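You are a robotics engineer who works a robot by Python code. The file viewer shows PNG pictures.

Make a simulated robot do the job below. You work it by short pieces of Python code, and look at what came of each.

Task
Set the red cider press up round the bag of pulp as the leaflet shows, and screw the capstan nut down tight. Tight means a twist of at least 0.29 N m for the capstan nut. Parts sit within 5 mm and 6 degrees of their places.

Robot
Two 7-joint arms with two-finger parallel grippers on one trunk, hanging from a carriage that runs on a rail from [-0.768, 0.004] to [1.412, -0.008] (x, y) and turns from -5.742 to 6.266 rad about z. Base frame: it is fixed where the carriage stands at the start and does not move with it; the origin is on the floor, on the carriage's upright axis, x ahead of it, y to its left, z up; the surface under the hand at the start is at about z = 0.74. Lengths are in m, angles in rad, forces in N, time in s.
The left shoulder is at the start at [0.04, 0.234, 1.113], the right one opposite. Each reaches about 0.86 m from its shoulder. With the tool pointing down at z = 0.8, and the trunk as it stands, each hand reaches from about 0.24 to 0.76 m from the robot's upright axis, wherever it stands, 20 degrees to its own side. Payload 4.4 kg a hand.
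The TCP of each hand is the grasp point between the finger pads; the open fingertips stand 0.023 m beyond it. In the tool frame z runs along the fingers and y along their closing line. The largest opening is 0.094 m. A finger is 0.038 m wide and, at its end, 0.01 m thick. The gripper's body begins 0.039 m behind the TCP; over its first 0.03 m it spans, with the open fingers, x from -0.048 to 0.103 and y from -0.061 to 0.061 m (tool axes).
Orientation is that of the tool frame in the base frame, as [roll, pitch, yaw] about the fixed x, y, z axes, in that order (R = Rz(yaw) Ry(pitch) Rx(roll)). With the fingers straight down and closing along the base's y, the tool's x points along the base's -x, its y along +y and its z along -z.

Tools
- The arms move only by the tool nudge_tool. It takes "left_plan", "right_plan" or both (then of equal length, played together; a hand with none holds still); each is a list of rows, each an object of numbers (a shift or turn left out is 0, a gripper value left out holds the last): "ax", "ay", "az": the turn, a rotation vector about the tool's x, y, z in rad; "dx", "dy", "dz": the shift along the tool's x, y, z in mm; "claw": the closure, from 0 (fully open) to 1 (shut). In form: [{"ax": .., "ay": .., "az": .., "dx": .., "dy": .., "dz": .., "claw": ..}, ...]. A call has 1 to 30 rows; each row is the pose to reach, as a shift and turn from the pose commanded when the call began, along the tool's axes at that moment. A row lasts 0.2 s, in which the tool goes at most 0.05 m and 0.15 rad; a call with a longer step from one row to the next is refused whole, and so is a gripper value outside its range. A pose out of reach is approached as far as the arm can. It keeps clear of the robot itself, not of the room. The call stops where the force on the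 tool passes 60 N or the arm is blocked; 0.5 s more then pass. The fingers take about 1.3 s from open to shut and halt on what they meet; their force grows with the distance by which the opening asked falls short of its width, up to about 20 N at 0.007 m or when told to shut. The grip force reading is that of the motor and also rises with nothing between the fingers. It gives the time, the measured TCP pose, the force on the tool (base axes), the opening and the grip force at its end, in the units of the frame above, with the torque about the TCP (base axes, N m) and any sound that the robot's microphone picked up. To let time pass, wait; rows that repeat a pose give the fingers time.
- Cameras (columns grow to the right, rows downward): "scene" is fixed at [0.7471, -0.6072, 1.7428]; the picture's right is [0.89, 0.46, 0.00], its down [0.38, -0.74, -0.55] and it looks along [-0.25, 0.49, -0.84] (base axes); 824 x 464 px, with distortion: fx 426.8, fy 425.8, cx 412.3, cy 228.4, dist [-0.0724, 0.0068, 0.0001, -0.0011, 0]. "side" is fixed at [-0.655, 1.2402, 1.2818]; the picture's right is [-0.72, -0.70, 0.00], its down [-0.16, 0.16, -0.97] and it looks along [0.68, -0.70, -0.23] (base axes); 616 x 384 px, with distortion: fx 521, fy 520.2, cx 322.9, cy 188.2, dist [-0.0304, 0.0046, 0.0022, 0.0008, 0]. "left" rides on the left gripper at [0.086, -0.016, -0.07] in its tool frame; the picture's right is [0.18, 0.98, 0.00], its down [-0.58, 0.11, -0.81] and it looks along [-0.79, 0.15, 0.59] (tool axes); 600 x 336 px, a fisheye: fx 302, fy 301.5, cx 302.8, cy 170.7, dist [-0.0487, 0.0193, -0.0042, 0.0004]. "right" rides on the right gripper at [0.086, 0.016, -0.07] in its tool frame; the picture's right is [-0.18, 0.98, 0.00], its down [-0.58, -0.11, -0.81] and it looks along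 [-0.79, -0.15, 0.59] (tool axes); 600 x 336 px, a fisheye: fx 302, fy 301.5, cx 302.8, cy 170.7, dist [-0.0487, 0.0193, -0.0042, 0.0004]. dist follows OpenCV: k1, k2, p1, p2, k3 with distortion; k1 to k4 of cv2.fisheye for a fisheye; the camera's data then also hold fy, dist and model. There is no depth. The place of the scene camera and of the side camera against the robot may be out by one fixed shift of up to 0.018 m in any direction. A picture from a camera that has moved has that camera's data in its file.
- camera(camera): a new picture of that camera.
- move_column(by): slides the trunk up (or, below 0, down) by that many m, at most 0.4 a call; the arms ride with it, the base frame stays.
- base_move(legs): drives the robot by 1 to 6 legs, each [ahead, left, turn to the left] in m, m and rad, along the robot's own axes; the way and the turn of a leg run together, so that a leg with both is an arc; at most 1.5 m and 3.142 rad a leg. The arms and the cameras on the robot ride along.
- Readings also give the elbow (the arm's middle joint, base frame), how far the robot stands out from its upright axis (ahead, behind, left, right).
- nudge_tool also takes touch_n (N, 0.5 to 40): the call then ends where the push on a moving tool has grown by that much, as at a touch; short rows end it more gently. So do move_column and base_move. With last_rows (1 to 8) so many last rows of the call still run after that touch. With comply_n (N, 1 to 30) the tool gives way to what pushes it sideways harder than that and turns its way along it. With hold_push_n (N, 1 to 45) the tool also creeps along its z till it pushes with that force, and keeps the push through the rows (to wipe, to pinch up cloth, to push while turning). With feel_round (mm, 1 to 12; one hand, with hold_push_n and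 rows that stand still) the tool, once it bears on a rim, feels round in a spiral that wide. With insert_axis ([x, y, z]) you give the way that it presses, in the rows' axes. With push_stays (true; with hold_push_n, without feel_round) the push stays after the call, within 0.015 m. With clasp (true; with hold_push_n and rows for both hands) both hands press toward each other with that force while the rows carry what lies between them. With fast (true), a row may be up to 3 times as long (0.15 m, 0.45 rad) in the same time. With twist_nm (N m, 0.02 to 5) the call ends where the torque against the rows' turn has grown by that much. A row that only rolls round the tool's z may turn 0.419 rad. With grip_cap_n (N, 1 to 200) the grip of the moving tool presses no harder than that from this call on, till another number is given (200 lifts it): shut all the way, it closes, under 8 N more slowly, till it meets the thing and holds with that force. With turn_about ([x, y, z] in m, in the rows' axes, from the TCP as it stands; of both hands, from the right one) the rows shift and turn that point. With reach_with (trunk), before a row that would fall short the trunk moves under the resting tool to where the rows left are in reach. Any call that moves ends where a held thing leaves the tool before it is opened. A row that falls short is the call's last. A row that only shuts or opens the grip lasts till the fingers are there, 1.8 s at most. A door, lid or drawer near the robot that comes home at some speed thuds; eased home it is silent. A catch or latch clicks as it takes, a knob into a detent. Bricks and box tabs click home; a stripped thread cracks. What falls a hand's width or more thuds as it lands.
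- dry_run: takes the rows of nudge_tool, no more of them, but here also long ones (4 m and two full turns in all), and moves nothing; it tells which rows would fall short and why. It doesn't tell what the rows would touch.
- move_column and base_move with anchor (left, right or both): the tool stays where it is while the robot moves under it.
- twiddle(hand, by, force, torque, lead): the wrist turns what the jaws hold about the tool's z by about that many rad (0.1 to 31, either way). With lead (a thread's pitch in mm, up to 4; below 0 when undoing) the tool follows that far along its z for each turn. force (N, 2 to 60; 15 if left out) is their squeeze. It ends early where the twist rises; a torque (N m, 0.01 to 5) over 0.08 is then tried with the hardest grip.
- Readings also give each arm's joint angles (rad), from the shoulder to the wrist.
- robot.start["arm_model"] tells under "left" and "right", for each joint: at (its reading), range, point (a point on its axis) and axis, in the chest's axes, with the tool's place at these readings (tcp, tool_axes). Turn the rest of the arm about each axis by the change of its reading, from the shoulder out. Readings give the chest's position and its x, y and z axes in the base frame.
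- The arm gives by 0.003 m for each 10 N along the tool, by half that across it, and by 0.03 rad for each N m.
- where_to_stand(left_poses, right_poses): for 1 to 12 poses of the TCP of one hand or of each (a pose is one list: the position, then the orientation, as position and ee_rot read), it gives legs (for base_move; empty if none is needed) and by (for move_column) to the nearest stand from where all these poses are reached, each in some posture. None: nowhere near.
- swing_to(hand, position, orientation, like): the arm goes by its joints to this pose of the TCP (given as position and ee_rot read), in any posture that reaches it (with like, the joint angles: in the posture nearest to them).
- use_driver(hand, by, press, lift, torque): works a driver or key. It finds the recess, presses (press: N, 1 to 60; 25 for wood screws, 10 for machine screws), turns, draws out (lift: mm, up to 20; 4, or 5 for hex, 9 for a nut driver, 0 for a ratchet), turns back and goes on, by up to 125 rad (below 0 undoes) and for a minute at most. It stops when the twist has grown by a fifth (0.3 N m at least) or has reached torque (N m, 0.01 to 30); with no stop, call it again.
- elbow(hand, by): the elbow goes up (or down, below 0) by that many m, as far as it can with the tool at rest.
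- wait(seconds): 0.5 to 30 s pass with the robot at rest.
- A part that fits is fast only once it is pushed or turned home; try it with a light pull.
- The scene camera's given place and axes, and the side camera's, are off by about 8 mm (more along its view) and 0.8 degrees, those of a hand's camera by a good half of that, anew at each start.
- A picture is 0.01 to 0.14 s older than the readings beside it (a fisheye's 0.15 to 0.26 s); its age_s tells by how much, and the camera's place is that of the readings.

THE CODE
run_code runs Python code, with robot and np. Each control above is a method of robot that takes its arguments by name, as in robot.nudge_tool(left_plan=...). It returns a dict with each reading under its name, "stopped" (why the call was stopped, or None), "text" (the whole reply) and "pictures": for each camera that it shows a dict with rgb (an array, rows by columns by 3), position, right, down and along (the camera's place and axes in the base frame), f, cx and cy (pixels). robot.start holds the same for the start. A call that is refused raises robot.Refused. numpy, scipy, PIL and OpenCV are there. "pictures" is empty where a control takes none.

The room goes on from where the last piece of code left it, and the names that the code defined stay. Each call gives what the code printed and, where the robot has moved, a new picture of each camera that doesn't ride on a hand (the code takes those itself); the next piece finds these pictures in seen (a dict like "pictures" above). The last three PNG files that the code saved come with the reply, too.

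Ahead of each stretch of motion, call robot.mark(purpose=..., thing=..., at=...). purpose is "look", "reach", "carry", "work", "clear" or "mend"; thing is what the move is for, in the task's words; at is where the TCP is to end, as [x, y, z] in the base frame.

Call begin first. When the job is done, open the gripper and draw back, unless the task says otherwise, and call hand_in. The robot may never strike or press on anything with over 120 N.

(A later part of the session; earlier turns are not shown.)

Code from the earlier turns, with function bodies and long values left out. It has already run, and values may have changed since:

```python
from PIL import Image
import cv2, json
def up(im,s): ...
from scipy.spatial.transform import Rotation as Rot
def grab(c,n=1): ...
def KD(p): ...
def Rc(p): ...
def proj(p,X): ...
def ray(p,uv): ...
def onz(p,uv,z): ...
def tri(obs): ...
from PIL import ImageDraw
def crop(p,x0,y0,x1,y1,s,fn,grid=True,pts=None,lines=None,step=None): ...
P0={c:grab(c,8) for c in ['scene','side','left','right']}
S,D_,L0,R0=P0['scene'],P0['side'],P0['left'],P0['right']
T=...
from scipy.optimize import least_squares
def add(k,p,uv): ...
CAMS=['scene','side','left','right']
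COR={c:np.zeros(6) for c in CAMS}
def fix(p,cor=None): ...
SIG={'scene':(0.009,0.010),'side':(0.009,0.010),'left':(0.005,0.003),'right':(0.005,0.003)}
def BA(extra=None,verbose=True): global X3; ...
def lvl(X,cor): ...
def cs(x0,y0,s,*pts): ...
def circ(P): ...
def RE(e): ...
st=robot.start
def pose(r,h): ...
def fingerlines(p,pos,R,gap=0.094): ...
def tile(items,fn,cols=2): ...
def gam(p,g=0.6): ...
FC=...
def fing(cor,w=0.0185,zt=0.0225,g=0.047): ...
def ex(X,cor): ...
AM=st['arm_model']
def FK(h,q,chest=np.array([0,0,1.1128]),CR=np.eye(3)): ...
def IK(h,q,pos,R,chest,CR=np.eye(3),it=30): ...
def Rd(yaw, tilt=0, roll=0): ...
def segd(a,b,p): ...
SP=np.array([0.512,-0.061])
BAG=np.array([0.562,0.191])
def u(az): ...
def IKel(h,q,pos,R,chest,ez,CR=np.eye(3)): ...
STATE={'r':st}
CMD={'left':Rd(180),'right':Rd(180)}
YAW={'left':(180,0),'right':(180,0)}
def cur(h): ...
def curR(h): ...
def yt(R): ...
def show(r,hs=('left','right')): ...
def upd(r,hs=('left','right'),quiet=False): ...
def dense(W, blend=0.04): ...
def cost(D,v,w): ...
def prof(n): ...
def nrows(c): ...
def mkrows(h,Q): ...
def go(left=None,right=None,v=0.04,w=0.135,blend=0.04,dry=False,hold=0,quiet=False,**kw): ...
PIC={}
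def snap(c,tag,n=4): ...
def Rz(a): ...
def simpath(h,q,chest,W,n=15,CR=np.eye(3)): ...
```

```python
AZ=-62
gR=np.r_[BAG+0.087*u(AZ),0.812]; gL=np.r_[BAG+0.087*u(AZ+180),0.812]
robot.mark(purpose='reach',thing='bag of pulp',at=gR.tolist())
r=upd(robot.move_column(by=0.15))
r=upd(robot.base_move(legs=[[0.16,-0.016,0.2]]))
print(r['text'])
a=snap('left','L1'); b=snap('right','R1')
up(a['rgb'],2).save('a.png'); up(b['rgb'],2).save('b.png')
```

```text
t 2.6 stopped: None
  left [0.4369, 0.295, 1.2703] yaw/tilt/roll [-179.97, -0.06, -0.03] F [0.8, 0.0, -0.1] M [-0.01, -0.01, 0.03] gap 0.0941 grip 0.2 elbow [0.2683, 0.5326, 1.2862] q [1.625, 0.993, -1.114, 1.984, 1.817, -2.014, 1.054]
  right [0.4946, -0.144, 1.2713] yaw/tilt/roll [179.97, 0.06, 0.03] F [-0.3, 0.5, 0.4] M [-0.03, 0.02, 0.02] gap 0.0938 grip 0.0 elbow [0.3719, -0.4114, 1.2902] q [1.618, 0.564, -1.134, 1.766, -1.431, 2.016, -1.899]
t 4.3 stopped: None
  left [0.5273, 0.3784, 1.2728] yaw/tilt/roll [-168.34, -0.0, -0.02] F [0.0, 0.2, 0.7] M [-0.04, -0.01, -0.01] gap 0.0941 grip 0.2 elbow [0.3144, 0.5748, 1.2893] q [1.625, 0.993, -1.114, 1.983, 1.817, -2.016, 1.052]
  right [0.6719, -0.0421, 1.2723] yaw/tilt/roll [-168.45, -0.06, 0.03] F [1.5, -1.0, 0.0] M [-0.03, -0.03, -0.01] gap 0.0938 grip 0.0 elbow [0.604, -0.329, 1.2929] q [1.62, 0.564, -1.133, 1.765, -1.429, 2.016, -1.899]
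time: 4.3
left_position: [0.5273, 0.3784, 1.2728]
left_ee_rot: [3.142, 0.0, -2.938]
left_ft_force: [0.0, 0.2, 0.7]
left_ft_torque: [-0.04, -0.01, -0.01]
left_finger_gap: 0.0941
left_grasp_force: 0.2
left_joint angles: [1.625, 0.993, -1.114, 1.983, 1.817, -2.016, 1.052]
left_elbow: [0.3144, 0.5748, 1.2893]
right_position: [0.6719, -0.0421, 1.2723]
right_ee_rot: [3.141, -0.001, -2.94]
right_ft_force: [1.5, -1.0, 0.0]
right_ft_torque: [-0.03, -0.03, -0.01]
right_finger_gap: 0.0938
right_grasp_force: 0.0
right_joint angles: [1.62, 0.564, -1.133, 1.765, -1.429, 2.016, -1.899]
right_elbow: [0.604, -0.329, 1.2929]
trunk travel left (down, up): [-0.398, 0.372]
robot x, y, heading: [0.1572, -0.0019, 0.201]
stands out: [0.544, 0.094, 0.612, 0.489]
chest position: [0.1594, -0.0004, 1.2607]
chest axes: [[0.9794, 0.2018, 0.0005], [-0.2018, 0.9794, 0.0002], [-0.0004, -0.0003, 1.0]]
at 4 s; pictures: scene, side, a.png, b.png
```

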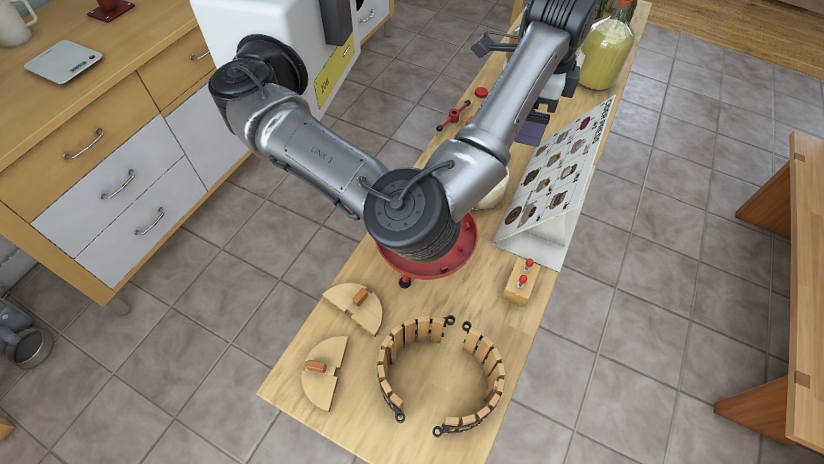

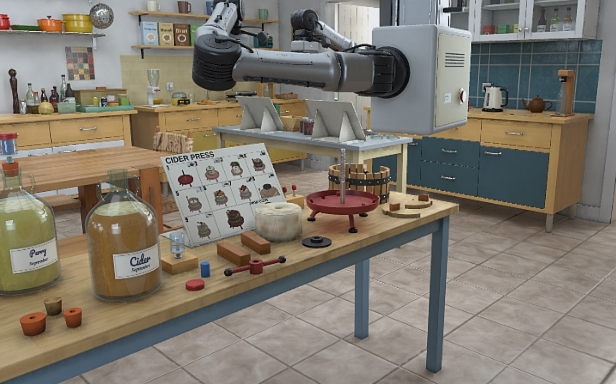

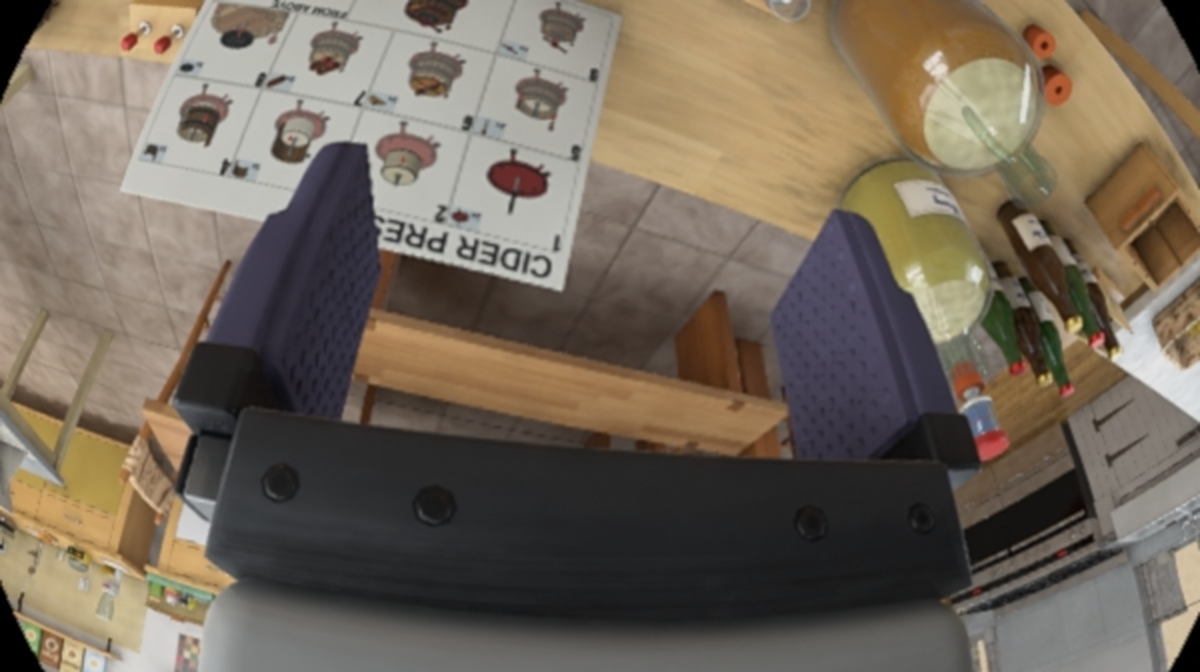

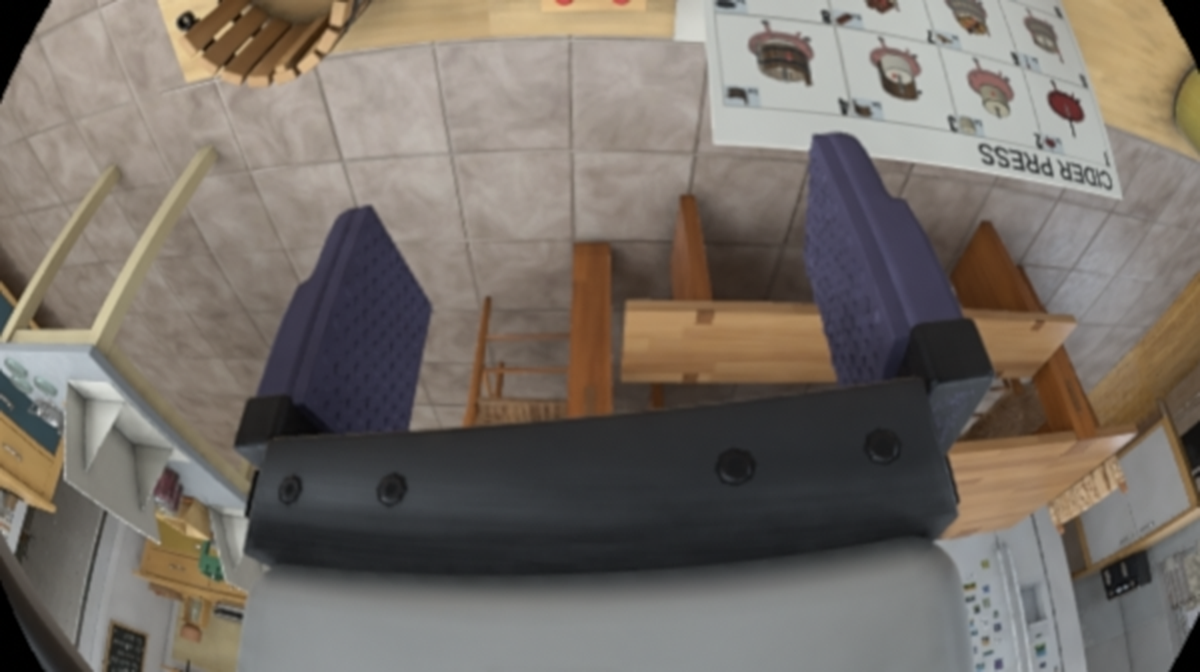

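```python
def chestnow():
    r=STATE['r']; return np.array(r['chest position']),np.array(r['chest axes']).T
def resync(h):
    R=curR(h); y,t,ro=yt(R); y+=360*round((YAW[h][0]-y)/360); YAW[h]=(y,t); CMD[h]=R
resync('left'); resync('right'); print(YAW)
chest,CR=chestnow()
hov=np.r_[BAG+0.095*u(AZ),1.06]
q,e=IKel('right',[1.55,0.29,-1.59,1.79,-1.55,1.42,2.78],hov,Rd(AZ,8),chest,1.32,CR); print(q.round(3),FK('right',q,chest,CR)[2][3])
q0=np.array(STATE['r']['right_joint angles'])
print([FK('right',q0+(q-q0)*s,chest,CR)[0].round(3).tolist() for s in np.linspace(0,1,6)])
r=upd(robot.swing_to(hand='right',position=hov.tolist(),orientation=Rot.from_matrix(Rd(AZ,8)).as_euler('xyz').tolist(),like=q.tolist()))
YAW['right']=(AZ,8); CMD['right']=Rd(AZ,8)
b=snap('right','R2'); up(b['rgb'],2).save('b.png')
```

```text
{'left': (np.float64(191.66), np.float64(-0.0)), 'right': (np.float64(191.55), np.float64(-0.06))}
[ 1.759  0.286 -1.914  1.803 -1.396  1.123  2.73 ] [ 0.61708074 -0.22445787  1.31924959]
[[0.672, -0.042, 1.273], [0.662, 0.006, 1.233], [0.649, 0.045, 1.192], [0.634, 0.076, 1.148], [0.62, 0.096, 1.104], [0.607, 0.107, 1.06]]
t 10.9 stopped: None
  left [0.5273, 0.3782, 1.2726] yaw/tilt/roll [-168.34, -0.0, -0.02] F [-0.2, -0.2, 0.1] M [0.05, -0.02, 0.0] gap 0.0941 grip 0.0 elbow [0.3144, 0.5748, 1.2893] q [1.627, 0.993, -1.114, 1.981, 1.819, -2.016, 1.052]
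  right [0.6058, 0.1071, 1.0608] yaw/tilt/roll [-61.88, 7.91, 0.15] F [0.6, 1.6, -0.1] M [0.03, -0.01, 0.0] gap 0.0938 grip 0.1 elbow [0.6208, -0.225, 1.3099] q [1.742, 0.291, -1.89, 1.805, -1.41, 1.147, 2.733]
at 11 s; pictures: scene, side, b.png
```

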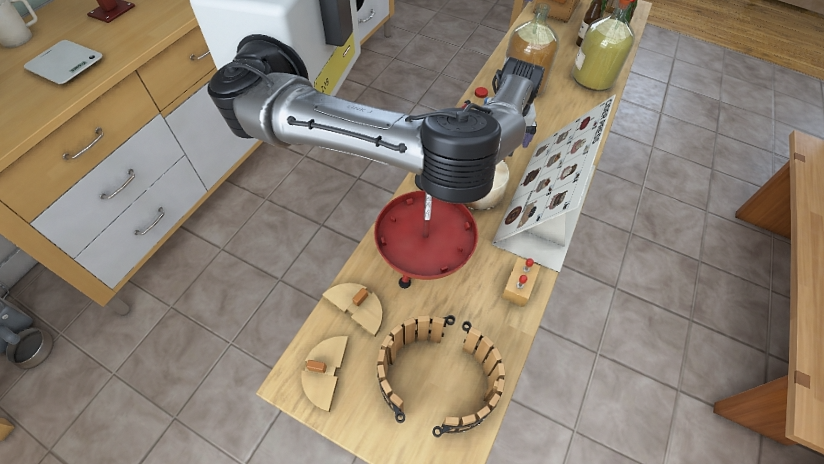

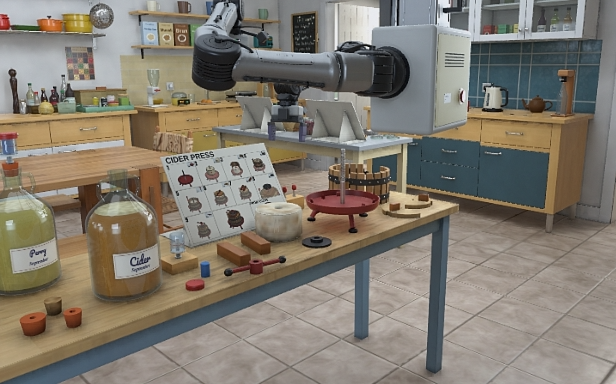

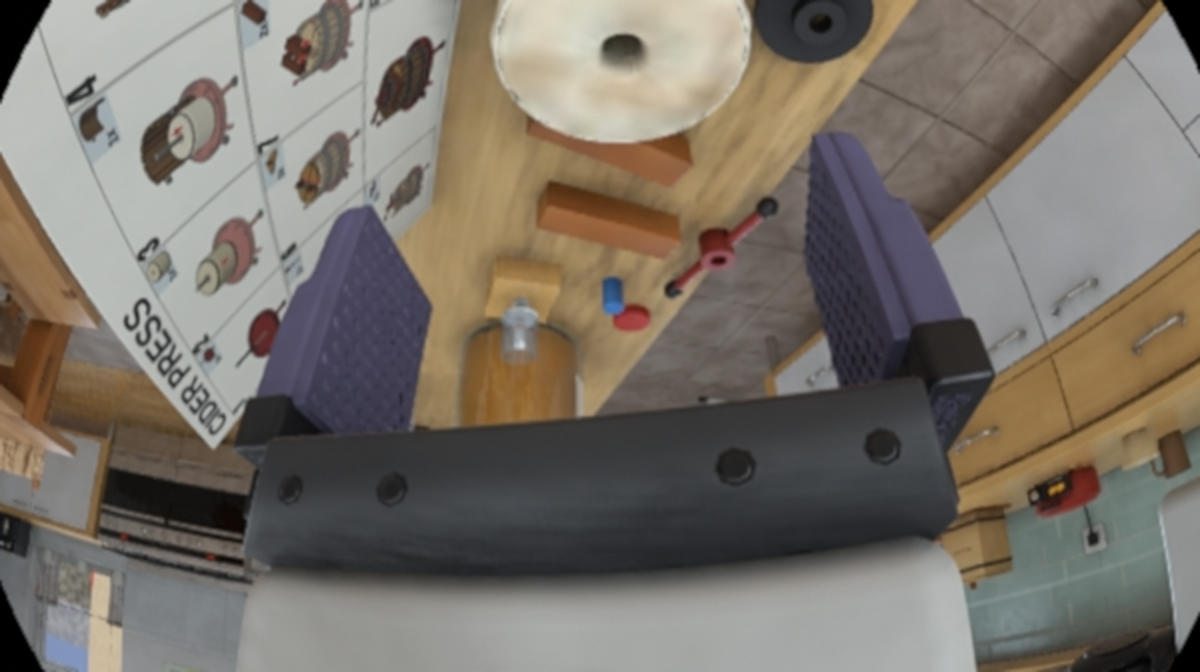

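```python
pl=BAG+0.092*u(AZ+180); pr=BAG+0.092*u(AZ)
args=dict(left=[[*(BAG+0.105*u(AZ+180)),1.03,AZ+180,8],[*pl,0.92]],right=[[*pr,0.92]])
r=go(**args,dry=True)
if 'short' not in r['text'] or 'no row' in r['text'].lower() or 'all' in r['text'].lower():
    r=go(**args)
    a=snap('left','L3',6); b=snap('right','R3',6)
    up(a['rgb'],2).save('a.png'); up(b['rgb'],2).save('b.png')
```

```text
14 rows every row is in reach
t 14.8 stopped: None
  left [0.5191, 0.2695, 0.9199] yaw/tilt/roll [118.03, 8.19, -0.15] F [0.8, -0.8, 0.9] M [-0.02, -0.01, 0.0] gap 0.0941 grip 0.1 elbow [0.3182, 0.5489, 1.1372] q [1.054, 0.897, -1.506, 2.105, 1.129, -1.302, -0.061]
  right [0.6065, 0.1072, 0.9183] yaw/tilt/roll [-61.88, 7.91, 0.09] F [-0.3, -0.5, 0.7] M [0.02, 0.03, 0.03] gap 0.0938 grip 0.0 elbow [0.6218, -0.2015, 1.2262] q [1.524, 0.225, -2.035, 1.672, -1.613, 0.977, 2.735]
   | left joints allow a turn about the tool's z of: [3.142, -3.491]
   | right joints allow a turn about the tool's z of: [0.175, -5.585]
at 15 s; pictures: scene, side, a.png, b.png
```

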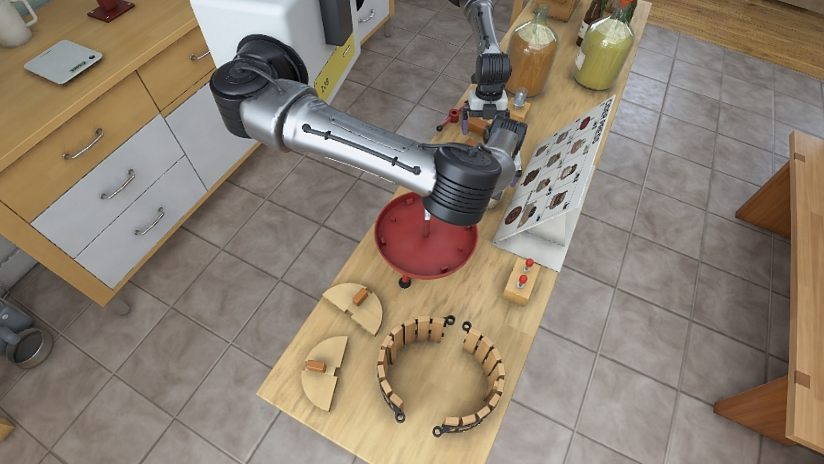

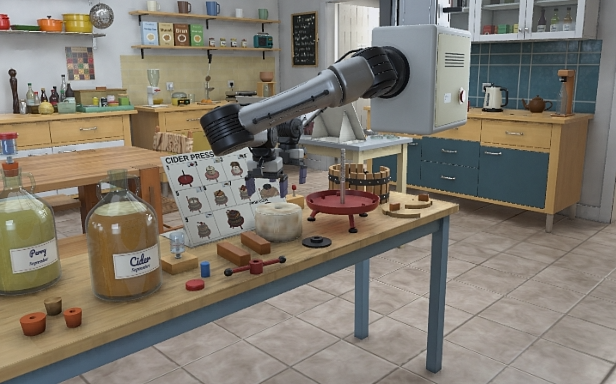

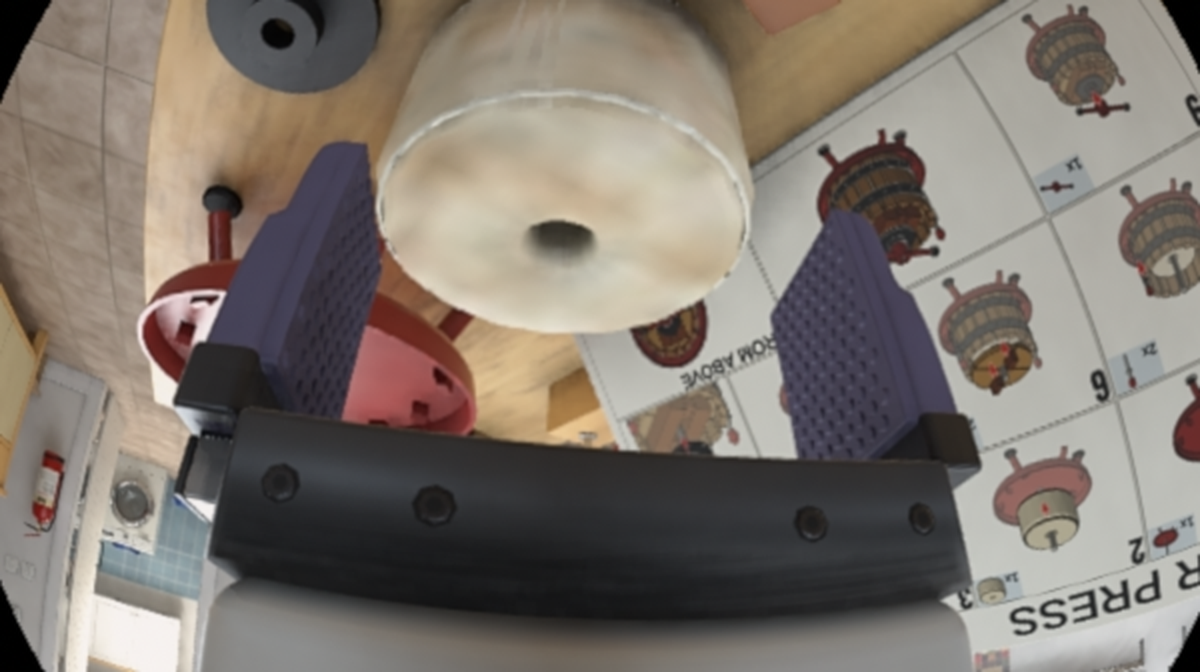

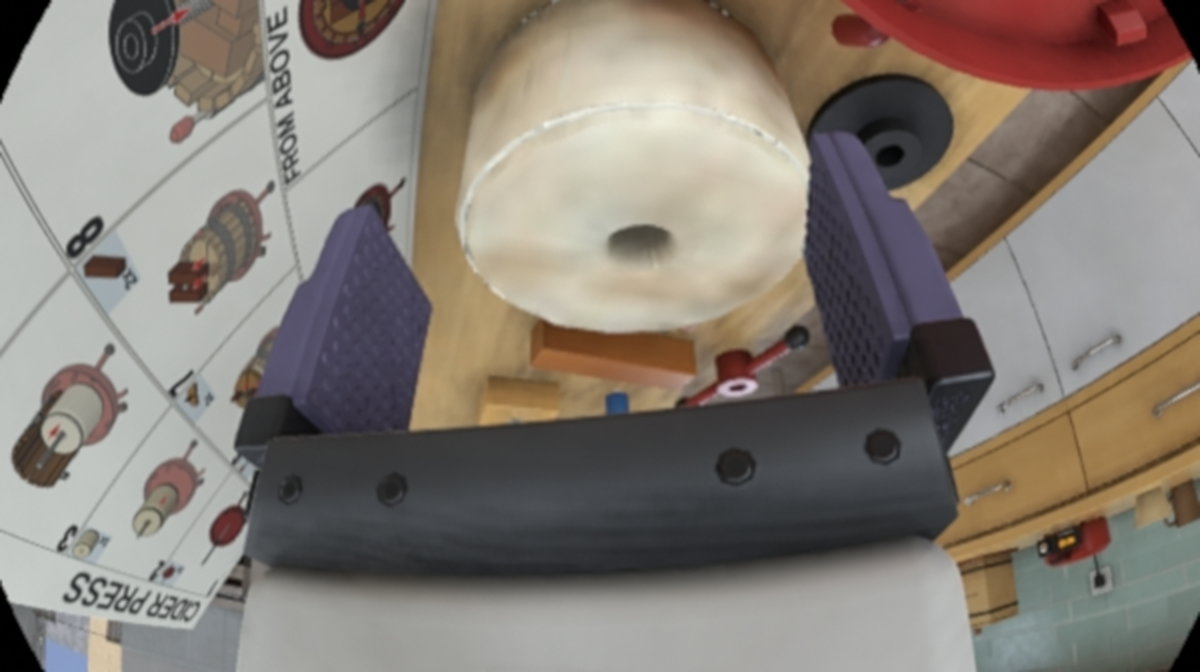

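```python
def rectify(p,O,ex,ey,w,h,res):
    gx,gy=np.meshgrid(np.arange(int(w/res))*res,np.arange(int(h/res))*res)
    X=O+gx[...,None]*ex+gy[...,None]*ey; q=fix(p); uv=proj(q,X.reshape(-1,3)).reshape(*gx.shape,2).astype(np.float32)
    return cv2.remap(p['rgb'],uv[...,0],uv[...,1],cv2.INTER_CUBIC)
LO=X3['lft'].copy(); lex=np.array([0.012,-1,0]); lex/=np.linalg.norm(lex); ley=X3['lfb']-X3['lft']; ley-=lex*(ley@lex); ley/=np.linalg.norm(ley)
Image.fromarray(rectify(PIC['R3'],LO+lex*0.2+ley*0.02,lex,ley,0.22,0.28,0.0002)).save('a.png')
Image.fromarray(rectify(PIC['L3'],LO,lex,ley,0.42,0.3,0.0003)).save('b.png')
def sheet(p,keys,fn,hw=14,s=8,cols=6,pts=None):
    q=fix(p); ims=[]
    for k in keys:
        X=(pts or X3)[k]; uv=proj(q,X)[0]
        if not(3<uv[0]<p['rgb'].shape[1]-3 and 3<uv[1]<p['rgb'].shape[0]-3): continue
        M=np.array([[s,0,-s*uv[0]+hw*s],[0,s,-s*uv[1]+hw*s]]); im=Image.fromarray(cv2.warpAffine(p['rgb'],M,(2*hw*s,2*hw*s),flags=cv2.INTER_CUBIC)); d=ImageDraw.Draw(im)
        c=hw*s
        for a,b in (((c-14,c),(c-4,c)),((c+4,c),(c+14,c)),((c,c-14),(c,c-4)),((c,c+4),(c,c+14))): d.line([a,b],fill=(0,255,0))
        d.text((3,3),'%s %.1f,%.1f'%(k,*uv),fill=(0,255,255)); d.rectangle([0,0,2*c-1,2*c-1],outline=(0,0,0)); ims.append(im); print(k,uv.round(1),end='; ')
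    print(); tile(ims,fn,cols)
sheet(PIC['R2'],['baghole','washer','nut','ballp','ballm','blue','cap','b2mp','b2mm','b2pp','b2pm','b1mp','b1pp','amm','apm','amp','lft','lfb'],'c.png')
```

```text
baghole [310.3  27.5]; washer [409.8  13.2]; nut [358.8 131.7]; ballp [336.  145.7]; ballm [383.4 104.9]; blue [306.1 155. ]; cap [315.6 161.9]; b2mp [331.  129.9]; b2mm [340.1 120.5]; b2pp [267.5 114.4]; b2pm [273.4 103.5]; b1mp [334.3  93.8]; b1pp [262.5  68. ]; amm [279.7 143.5]; apm [247.3 138.9]; amp [271.4 161.8]; lft [104.2 223.9]; lfb [214.4 103.1];
at 15 s; pictures: a.png, b.png, c.png
```

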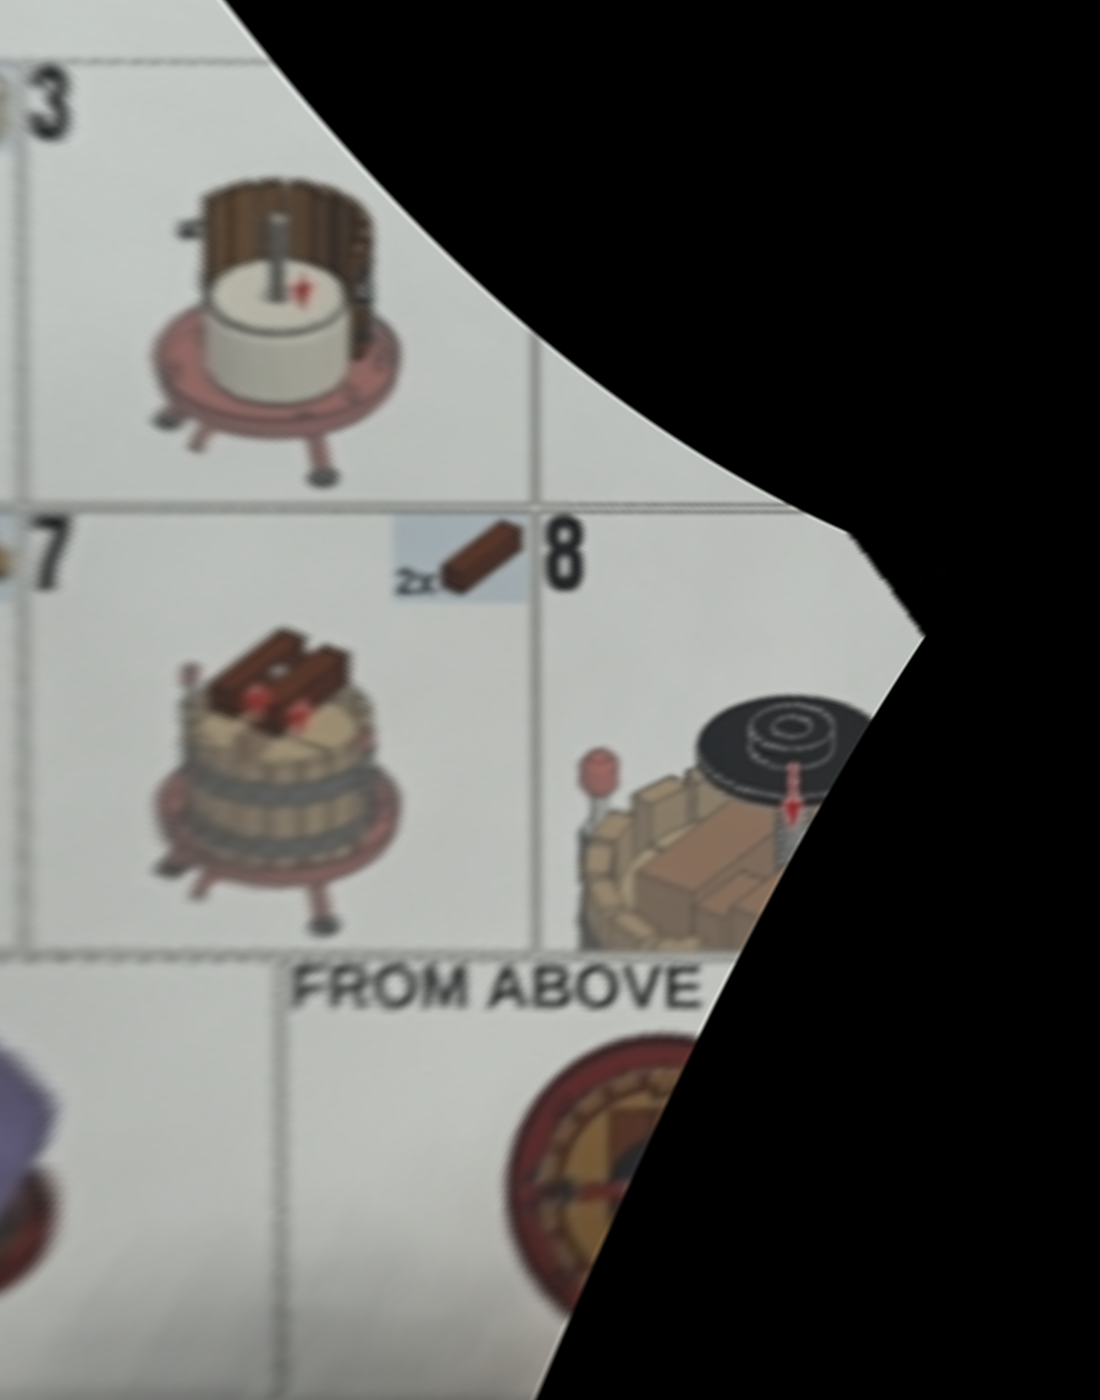

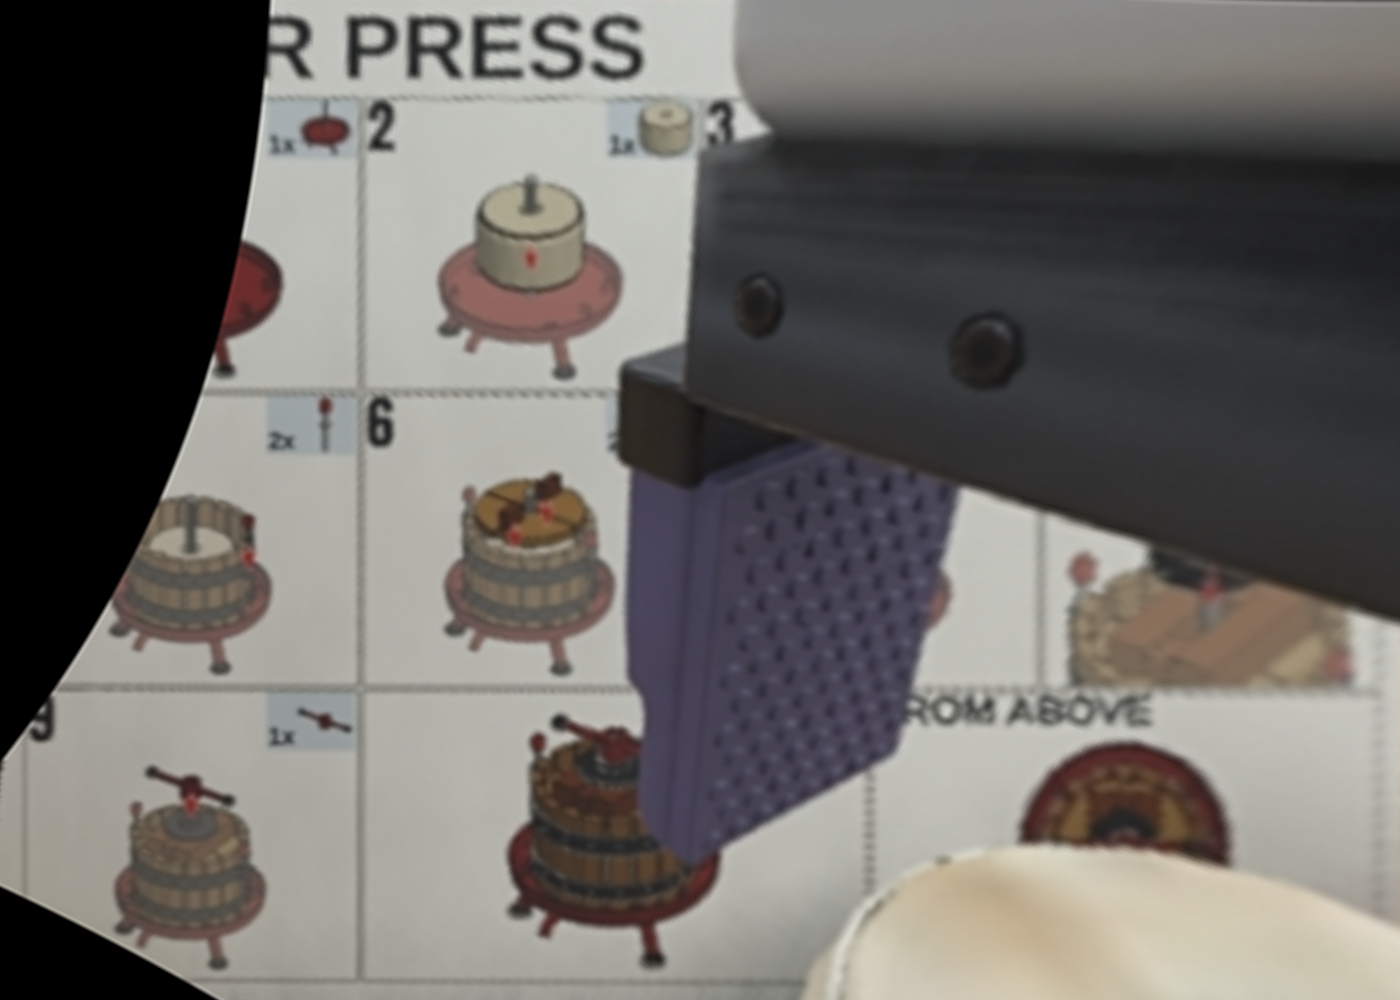

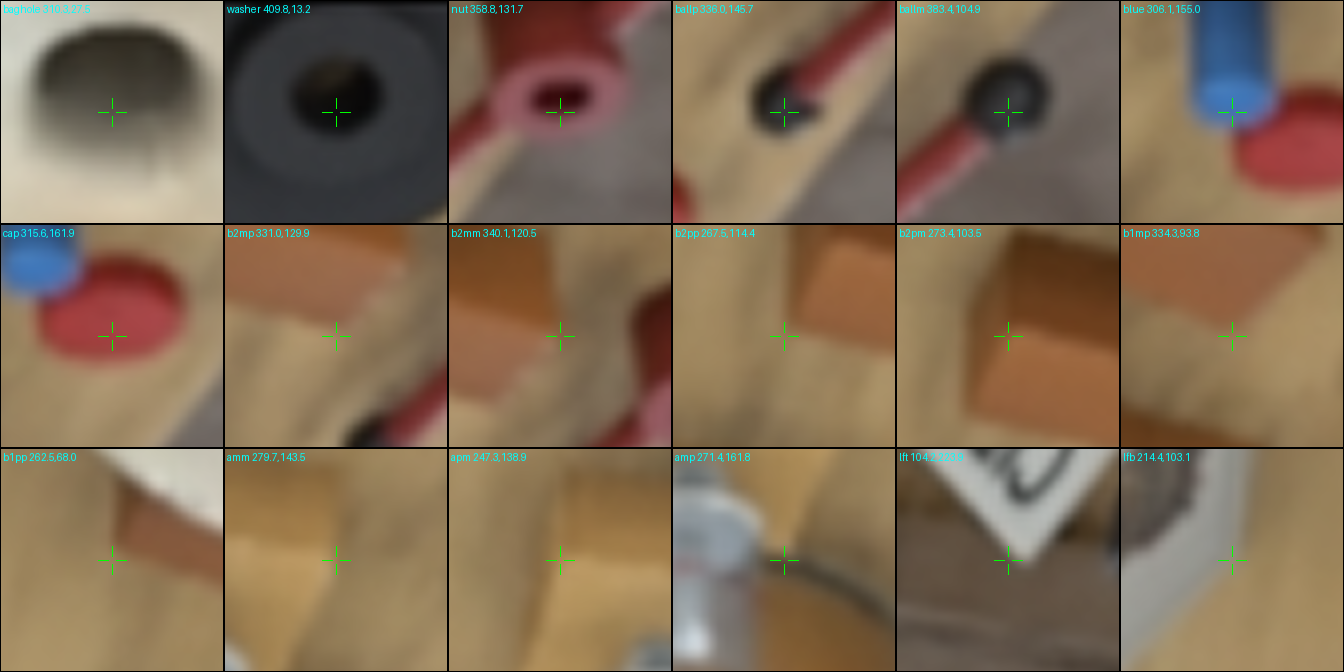

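```python
for k,uv in dict(washer=(409.9,11.2),nut=(358.8,129.8),ballp=(336.1,144.5),ballm=(383.4,103.2),blue=(306.5,153.8),cap=(315.6,160.2),b2mp=(331.2,129.1),b2mm=(340.1,119.5),b2pp=(268,113.6),b2pm=(273.4,101.8),b1mp=(334.3,93.3),b1pp=(262.9,66.8),amm=(279.8,142),apm=(246.9,137.6)).items(): add(k,PIC['R2'],uv)
sheet(PIC['R3'],['baghole','washer','nut','ballp','ballm','blue','b2mp','b2mm','b2pp','b2pm','amm','apm','lugB','lugD'],'a.png')
sheet(PIC['L3'],['baghole','washer','b1pm','lugA','lugB','finP','finM','col1','col2'],'b.png')
sheet(PIC['L1'],['pinH1','pinH2','col1','col2','lft','lfb'],'c.png')
```

```text
baghole [318.1 123.4]; washer [443.7  79.9]; nut [368.  195.2]; ballp [341.5 204.4]; ballm [398.  169.9]; blue [308.4 215.2]; b2mp [336.9 195.2]; b2mm [347.8 187.4]; b2pp [264.3 183.9]; b2pm [270.8 174.9]; amm [279.1 205.6]; apm [242.6 202. ]; 
baghole [280.4 117.7]; washer [137.8  15.2]; b1pm [385.2  16. ]; lugA [189.2 217.4]; lugB [221.9 191.7]; finP [210.2 204.8]; finM [ 92.2 169. ]; col1 [311.4 209.8]; col2 [294.3 217.2]; 
pinH1 [79.6 21.5]; pinH2 [63.1 19.9]; col1 [87.2 14.6]; col2 [70.9 13.2]; lft [278.1 144.5]; lfb [309.7   6.4];
at 15 s; pictures: a.png, b.png, c.png
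```

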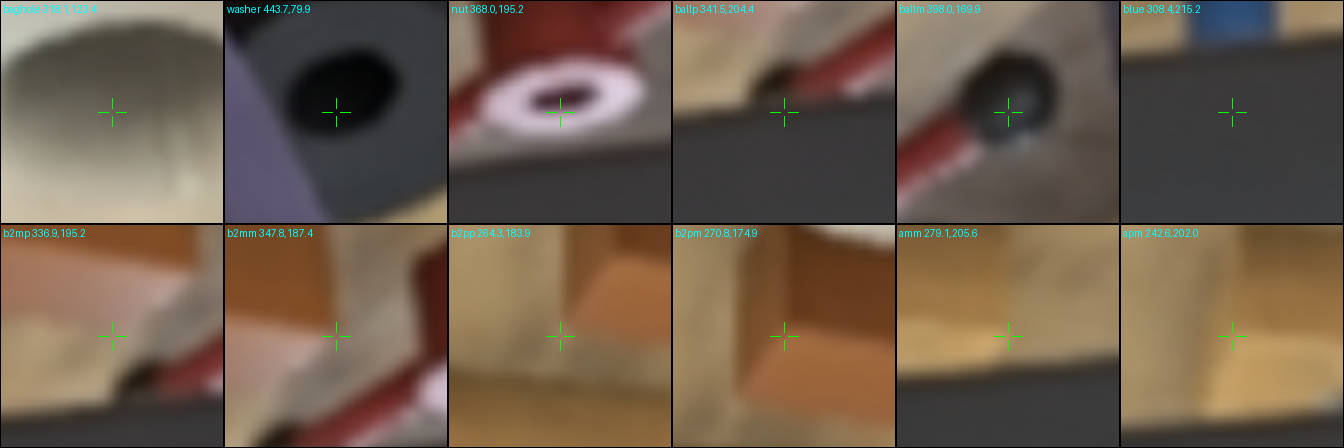

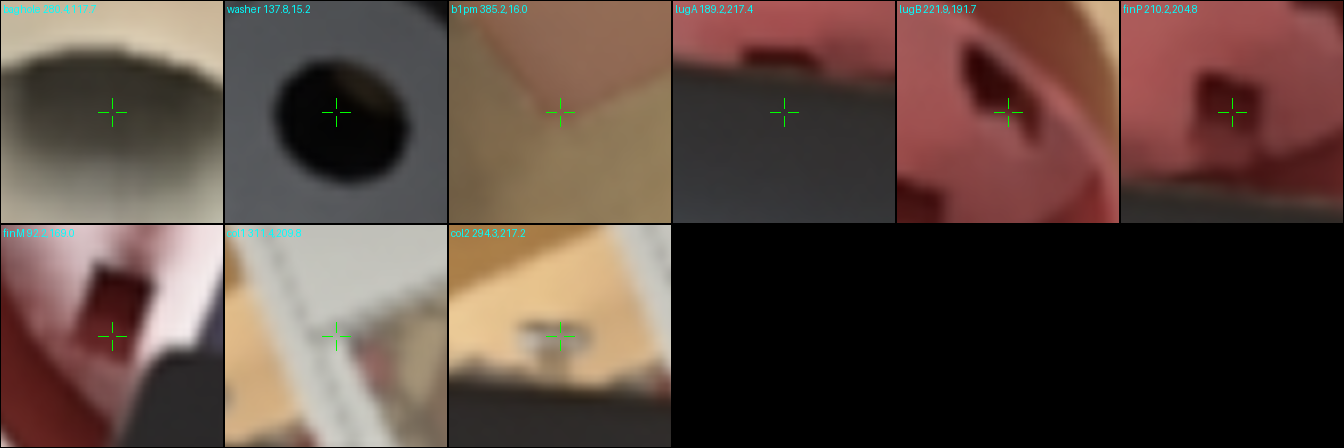

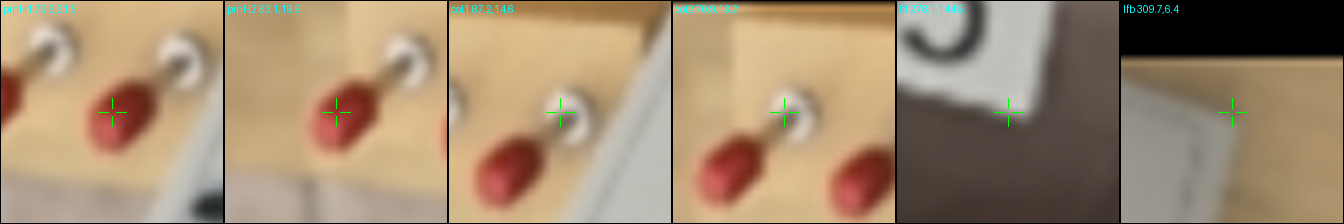

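```python
for k,uv in dict(washer=(444.5,77.7),nut=(368.2,193.4),ballm=(398.2,168.3),b2mm=(347.8,186.4),b2pp=(265.2,182.7),b2pm=(271.2,173.2),amm=(279.1,204.4)).items(): add(k,PIC['R3'],uv)
for k,uv in dict(washer=(138.6,16.4),b1pm=(384.8,17.2),col2=(293.6,217.7)).items(): add(k,PIC['L3'],uv)
for k,uv in dict(pinH1=(80.8,22.1),pinH2=(64.1,20.4),col1=(88,15),col2=(71.8,13.5),lfb=(311,7.6)).items(): add(k,PIC['L1'],uv)
T.pop('baghole',None)
DEL={}
def fix(p,cor=None,dl=None):
    c=(cor or COR)[p['name']]
    d=(DEL if dl is None else dl).get(id(p))
    R=Rc(p); q=dict(p); pos=np.array(p['position'])+c[3:]@R
    R2=Rot.from_rotvec(c[:3]).as_matrix().T@R
    if d is not None: pos=pos+d[3:]; R2=R2@Rot.from_rotvec(d[:3]).as_matrix().T
    q['position']=pos; q['right'],q['down'],q['along']=R2; return q
def fing(cor,w=0.0185,zt=0.0225,g=0.047):
    o=[]
    for h in FC:
        pos,R=pose(st,h); Q=np.array([[w,-g,zt],[-w,-g,zt],[w,g,zt],[-w,g,zt]])
        o.append((proj(fix(P0[h],cor,{}),pos+Q@R.T)-np.array(FC[h])).ravel())
    return np.concatenate(o)
def BA(extra=None,verbose=True):
    global X3
    keys=[k for k in T if len(T[k])>=2]
    X0=np.array([tri([(fix(p),uv) for p,uv in T[k]])[0] for k in keys])
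    pics={}
    for i,k in enumerate(keys):
        for p,uv in T[k]: pics.setdefault(id(p),(p,[],[])); pics[id(p)][1].append(i); pics[id(p)][2].append(uv)
    hp=[i for i in pics if pics[i][0]['name'] in ('left','right')]; n0=24+6*len(hp)
    def res(v,rep=False):
        cor={c:v[6*i:6*i+6] for i,c in enumerate(CAMS)}; X=v[n0:].reshape(-1,3); out=[]
        dl={i:v[24+6*j:30+6*j] for j,i in enumerate(hp)}
        for p,idx,uv in pics.values():
            e=proj(fix(p,cor,dl),X[idx])-np.array(uv); out.append(e.ravel()/0.5)
            if rep:
                print(p['name'],p.get('tag',''),'rms',np.sqrt((e**2).mean()).round(2),(dl[id(p)]*1000).round(1) if id(p) in dl else '',[(keys[i],ee.round(1).tolist()) for i,ee in zip(idx,e) if np.abs(ee).max()>1.0])
        for c in CAMS: out+= [cor[c][:3]/SIG[c][0],cor[c][3:]/SIG[c][1]]
        for d in dl.values(): out+=[d[:3]/0.0015,d[3:]/0.0008]
        if extra: out.append(np.array(extra(dict(zip(keys,X)),cor)))
        return np.concatenate(out)
    v0=np.r_[np.concatenate([COR[c] for c in CAMS]),np.concatenate([DEL.get(i,np.zeros(6)) for i in hp]),X0.ravel()]
    s=least_squares(res,v0,loss='soft_l1',f_scale=2,x_scale=0.005,max_nfev=12)
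    for i,c in enumerate(CAMS): COR[c]=s.x[6*i:6*i+6]
    for j,i in enumerate(hp): DEL[i]=s.x[24+6*j:30+6*j]
    X3=dict(zip(keys,s.x[n0:].reshape(-1,3)))
    if verbose:
        res(s.x,True)
        for c in CAMS: print(c,(COR[c]*1000).round(1))
old={k:v.copy() for k,v in X3.items()}
BA(ex); print(fing(COR).round(1))
for k in ['sp_top','sp_base','washer','s5','t4','pinH1','nut','b1pp','col1']: print(k,X3[k].round(4),((X3[k]-old[k])*1000).round(1))
def ring(c,r,z,n=72,a0=0,a1=360): return np.array([[c[0]+r*np.cos(a),c[1]+r*np.sin(a),z] for a in np.radians(np.linspace(a0,a1,n))])
rimL=cs(0,0,2,(560,92),(460,108),(385,170),(380,215),(420,282),(500,322),(580,333),(660,320),(725,275),(750,220),(720,155),(650,110))
rimR=cs(0,0,2,(650,104),(550,122),(480,170),(460,220),(490,282),(560,320),(630,333),(720,316),(785,268),(808,180),(760,128))
def f(v):
    o=[]
    for p,pts in ((PIC['L3'],rimL),(PIC['R3'],rimR)):
        X=onz(fix(p),pts,v[2]); o+=list(np.linalg.norm(X[:,:2]-v[:2],axis=1)-v[3])
    return o
s=least_squares(f,[.56,.19,.83,.074]); print(s.x.round(4),np.round(s.fun,4))
BAGf=s.x
print(onz(fix(PIC['L3']),[(280.4,119)],0.828),onz(fix(PIC['R3']),[(320,122.5)],0.828))
crop(PIC['L3'],170,0,400,180,4,'a.png',lines=[proj(fix(PIC['L3']),ring(s.x,s.x[3],z)) for z in (s.x[2],0.79)]+[proj(fix(PIC['L3']),ring(s.x,0.012,s.x[2]-0.003))])
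crop(PIC['R3'],200,0,430,180,4,'b.png',lines=[proj(fix(PIC['R3']),ring(s.x,s.x[3],z)) for z in (s.x[2],0.79)]+[proj(fix(PIC['R3']),ring(s.x,0.012,s.x[2]-0.003))])
```

```text
scene  rms 0.21  []
right  rms 0.12 [-0.2  0.2  0.1  0.1 -0.1  0.3] []
side  rms 0.24  []
left  rms 0.2 [ 0.8 -0.1 -0.1  0.2  0.  -0.3] []
right R2 rms 0.14 [ 0.3  0.4 -0.  -0.1  0.   0.2] []
right R3 rms 0.11 [ 0.3 -0.  -0.2  0.2  0.2  0.2] []
left L3 rms 0.13 [ 0.1 -0.1  0.8  0.1  0.3 -0.1] []
left L1 rms 0.14 [-1.2  0.8 -0.7 -0.4 -0.6 -0.1] []
scene [ 6.2  6.6 -4.  -0.2  4.6 17.6]
side [  4.1   2.7   4.2   0.   15.6 -17.6]
left [ 5.2  1.2  4.3  2.8  1.1 -0.1]
right [-4.7  1.2  5.1  2.8  0.6 -6. ]
[ 0.2 -1.1  0.3  1.7 -0.1 -0.2 -0.4  0.7 -0.1 -1.2  0.6 -0.1 -0.4 -0.8
  0.3  2.3]
sp_top [ 0.5122 -0.0612  1.0009] [ 0.2 -0.5  0.1]
sp_base [ 0.512  -0.0616  0.8076] [ 0.3 -0.7  0.2]
washer [0.4189 0.1607 0.7562] [ 0.9 -1.7 -0.9]
s5 [ 0.5699 -0.3666  0.8661] [ 0.4 -0.9  0.6]
t4 [ 0.8024 -0.3131  0.8662] [ 0.6 -1.   0.7]
pinH1 [ 0.7745 -0.0245  0.8216] [ 0.8 -0.7 -0.1]
nut [0.3721 0.4384 0.7681] [ 1.1 -1.3 -1.7]
b1pp [0.5924 0.3223 0.7702] [ 0.1 -0.5 -0.7]
col1 [ 0.7738 -0.0246  0.7893] [ 0.6 -1.   0.2]
[0.5621 0.1906 0.8297 0.0729] [ 0.0002  0.0003  0.0004 -0.001  -0.001   0.0001  0.0017  0.0017 -0.0008
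  0.0011  0.0009  0.0005 -0.0002  0.      0.0001 -0.0008 -0.0034 -0.0026
  0.0028  0.0018 -0.0031  0.0002  0.0011]
[[0.56394735 0.18953604 0.828     ]] [[0.55941648 0.19464846 0.828     ]]
at 15 s; pictures: a.png, b.png
```

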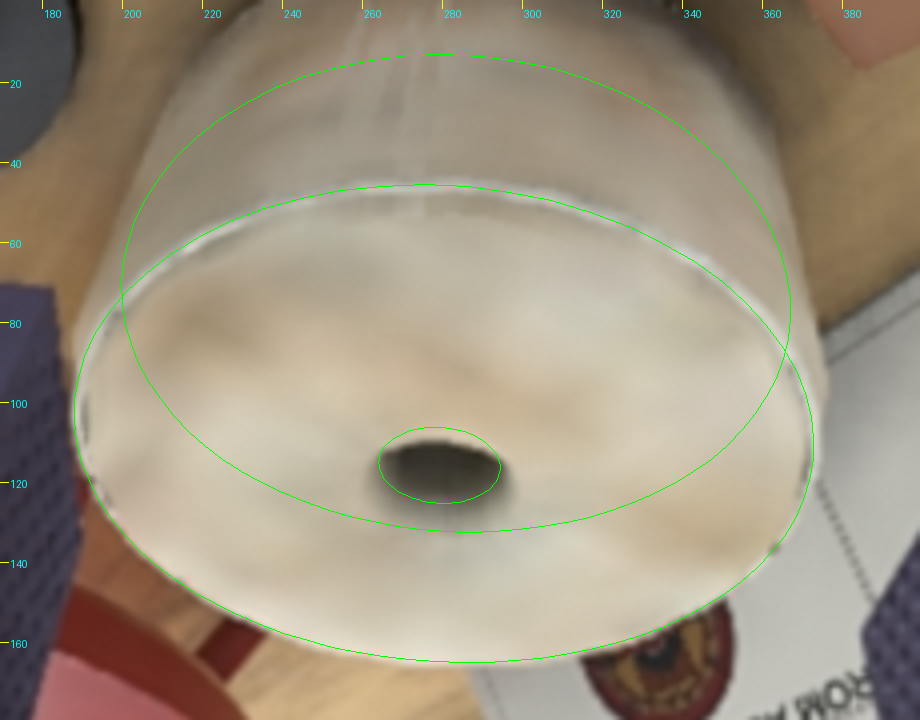

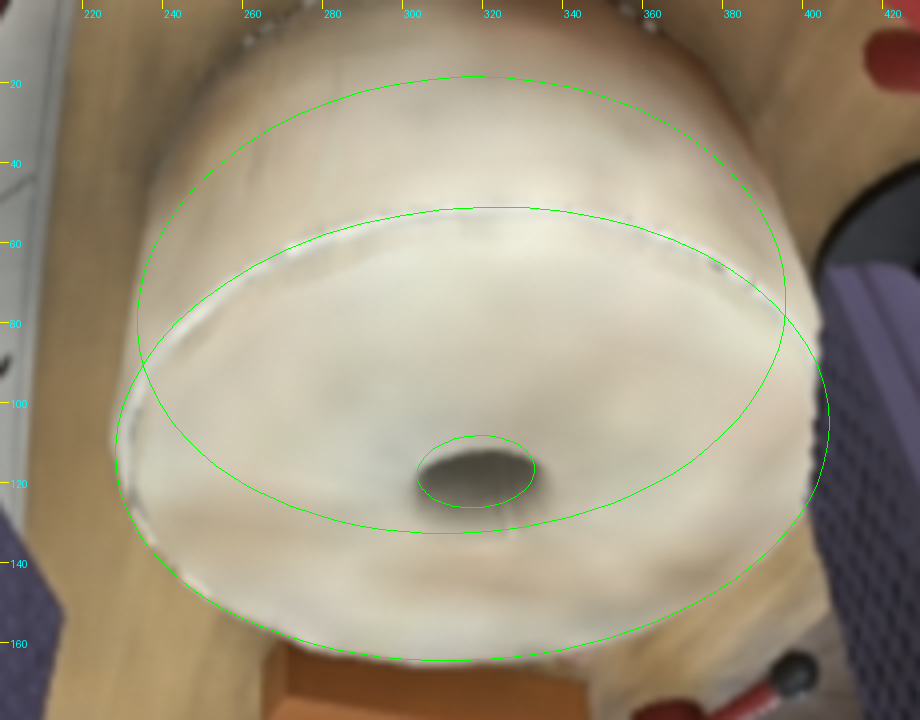

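```python
SP=np.array([0.512,-0.0614]); BAG=np.array([0.562,0.191])
crop(PIC['R3'],400,0,600,100,6,'a.png',lines=[proj(fix(PIC['R3']),ring(SP,r,z,100,40,140)) for r,z in ((0.13,0.829),(0.13,0.805))])
crop(R0,260,0,470,70,6,'b.png',lines=[proj(fix(R0),ring(SP,r,z,100,-80,80)) for r,z in ((0.13,0.829),(0.126,0.8075))])
crop(S,365,170,490,290,8,'c.png',lines=[proj(fix(S),ring(SP,r,z,100)) for r,z in ((0.13,0.829),)])
def box(x0,x1,y0,y1,z0,z1,n=7):
    g=np.array(np.meshgrid(np.linspace(x0,x1,n),np.linspace(y0,y1,n),np.linspace(z0,z1,n))).reshape(3,-1).T; return g
def handpts(h,gap=0.094):
    g=gap/2; cy=0.016 if h=='right' else -0.016
    return np.r_[box(-.019,.019,g,g+.01,0,.023),box(-.019,.019,-g-.01,-g,0,.023),box(-.02,.02,g,g+.014,-.039,0),box(-.02,.02,-g-.014,-g,-.039,0),box(-.03,.03,-.061,.061,-.09,-.039),box(-.048,-.03,-.025,.025,-.1,-.039),box(.03,.103,cy-.025,cy+.025,-.1,-.045)]
ln=np.cross(lex,ley); ln*=-np.sign(ln[0])
for az in (-62,-58,-55,-52):
    P=np.r_[BAG+0.088*u(az),0.81]+handpts('right')@Rd(az,8).T
    rr=np.linalg.norm(P[:,:2]-SP,axis=1); d=np.hypot(np.maximum(rr-0.131,0),np.maximum(P[:,2]-0.83,0))
    m=P[:,1]>0.02
    print(az,'tray',d.min().round(4),'leaflet',((P[m]-LO)@ln).min().round(4))
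```

```text
-62 tray 0.004 leaflet 0.0246
-58 tray 0.0075 leaflet 0.0209
-55 tray 0.0108 leaflet 0.0183
-52 tray 0.0146 leaflet 0.016
at 15 s; pictures: a.png, b.png, c.png
```

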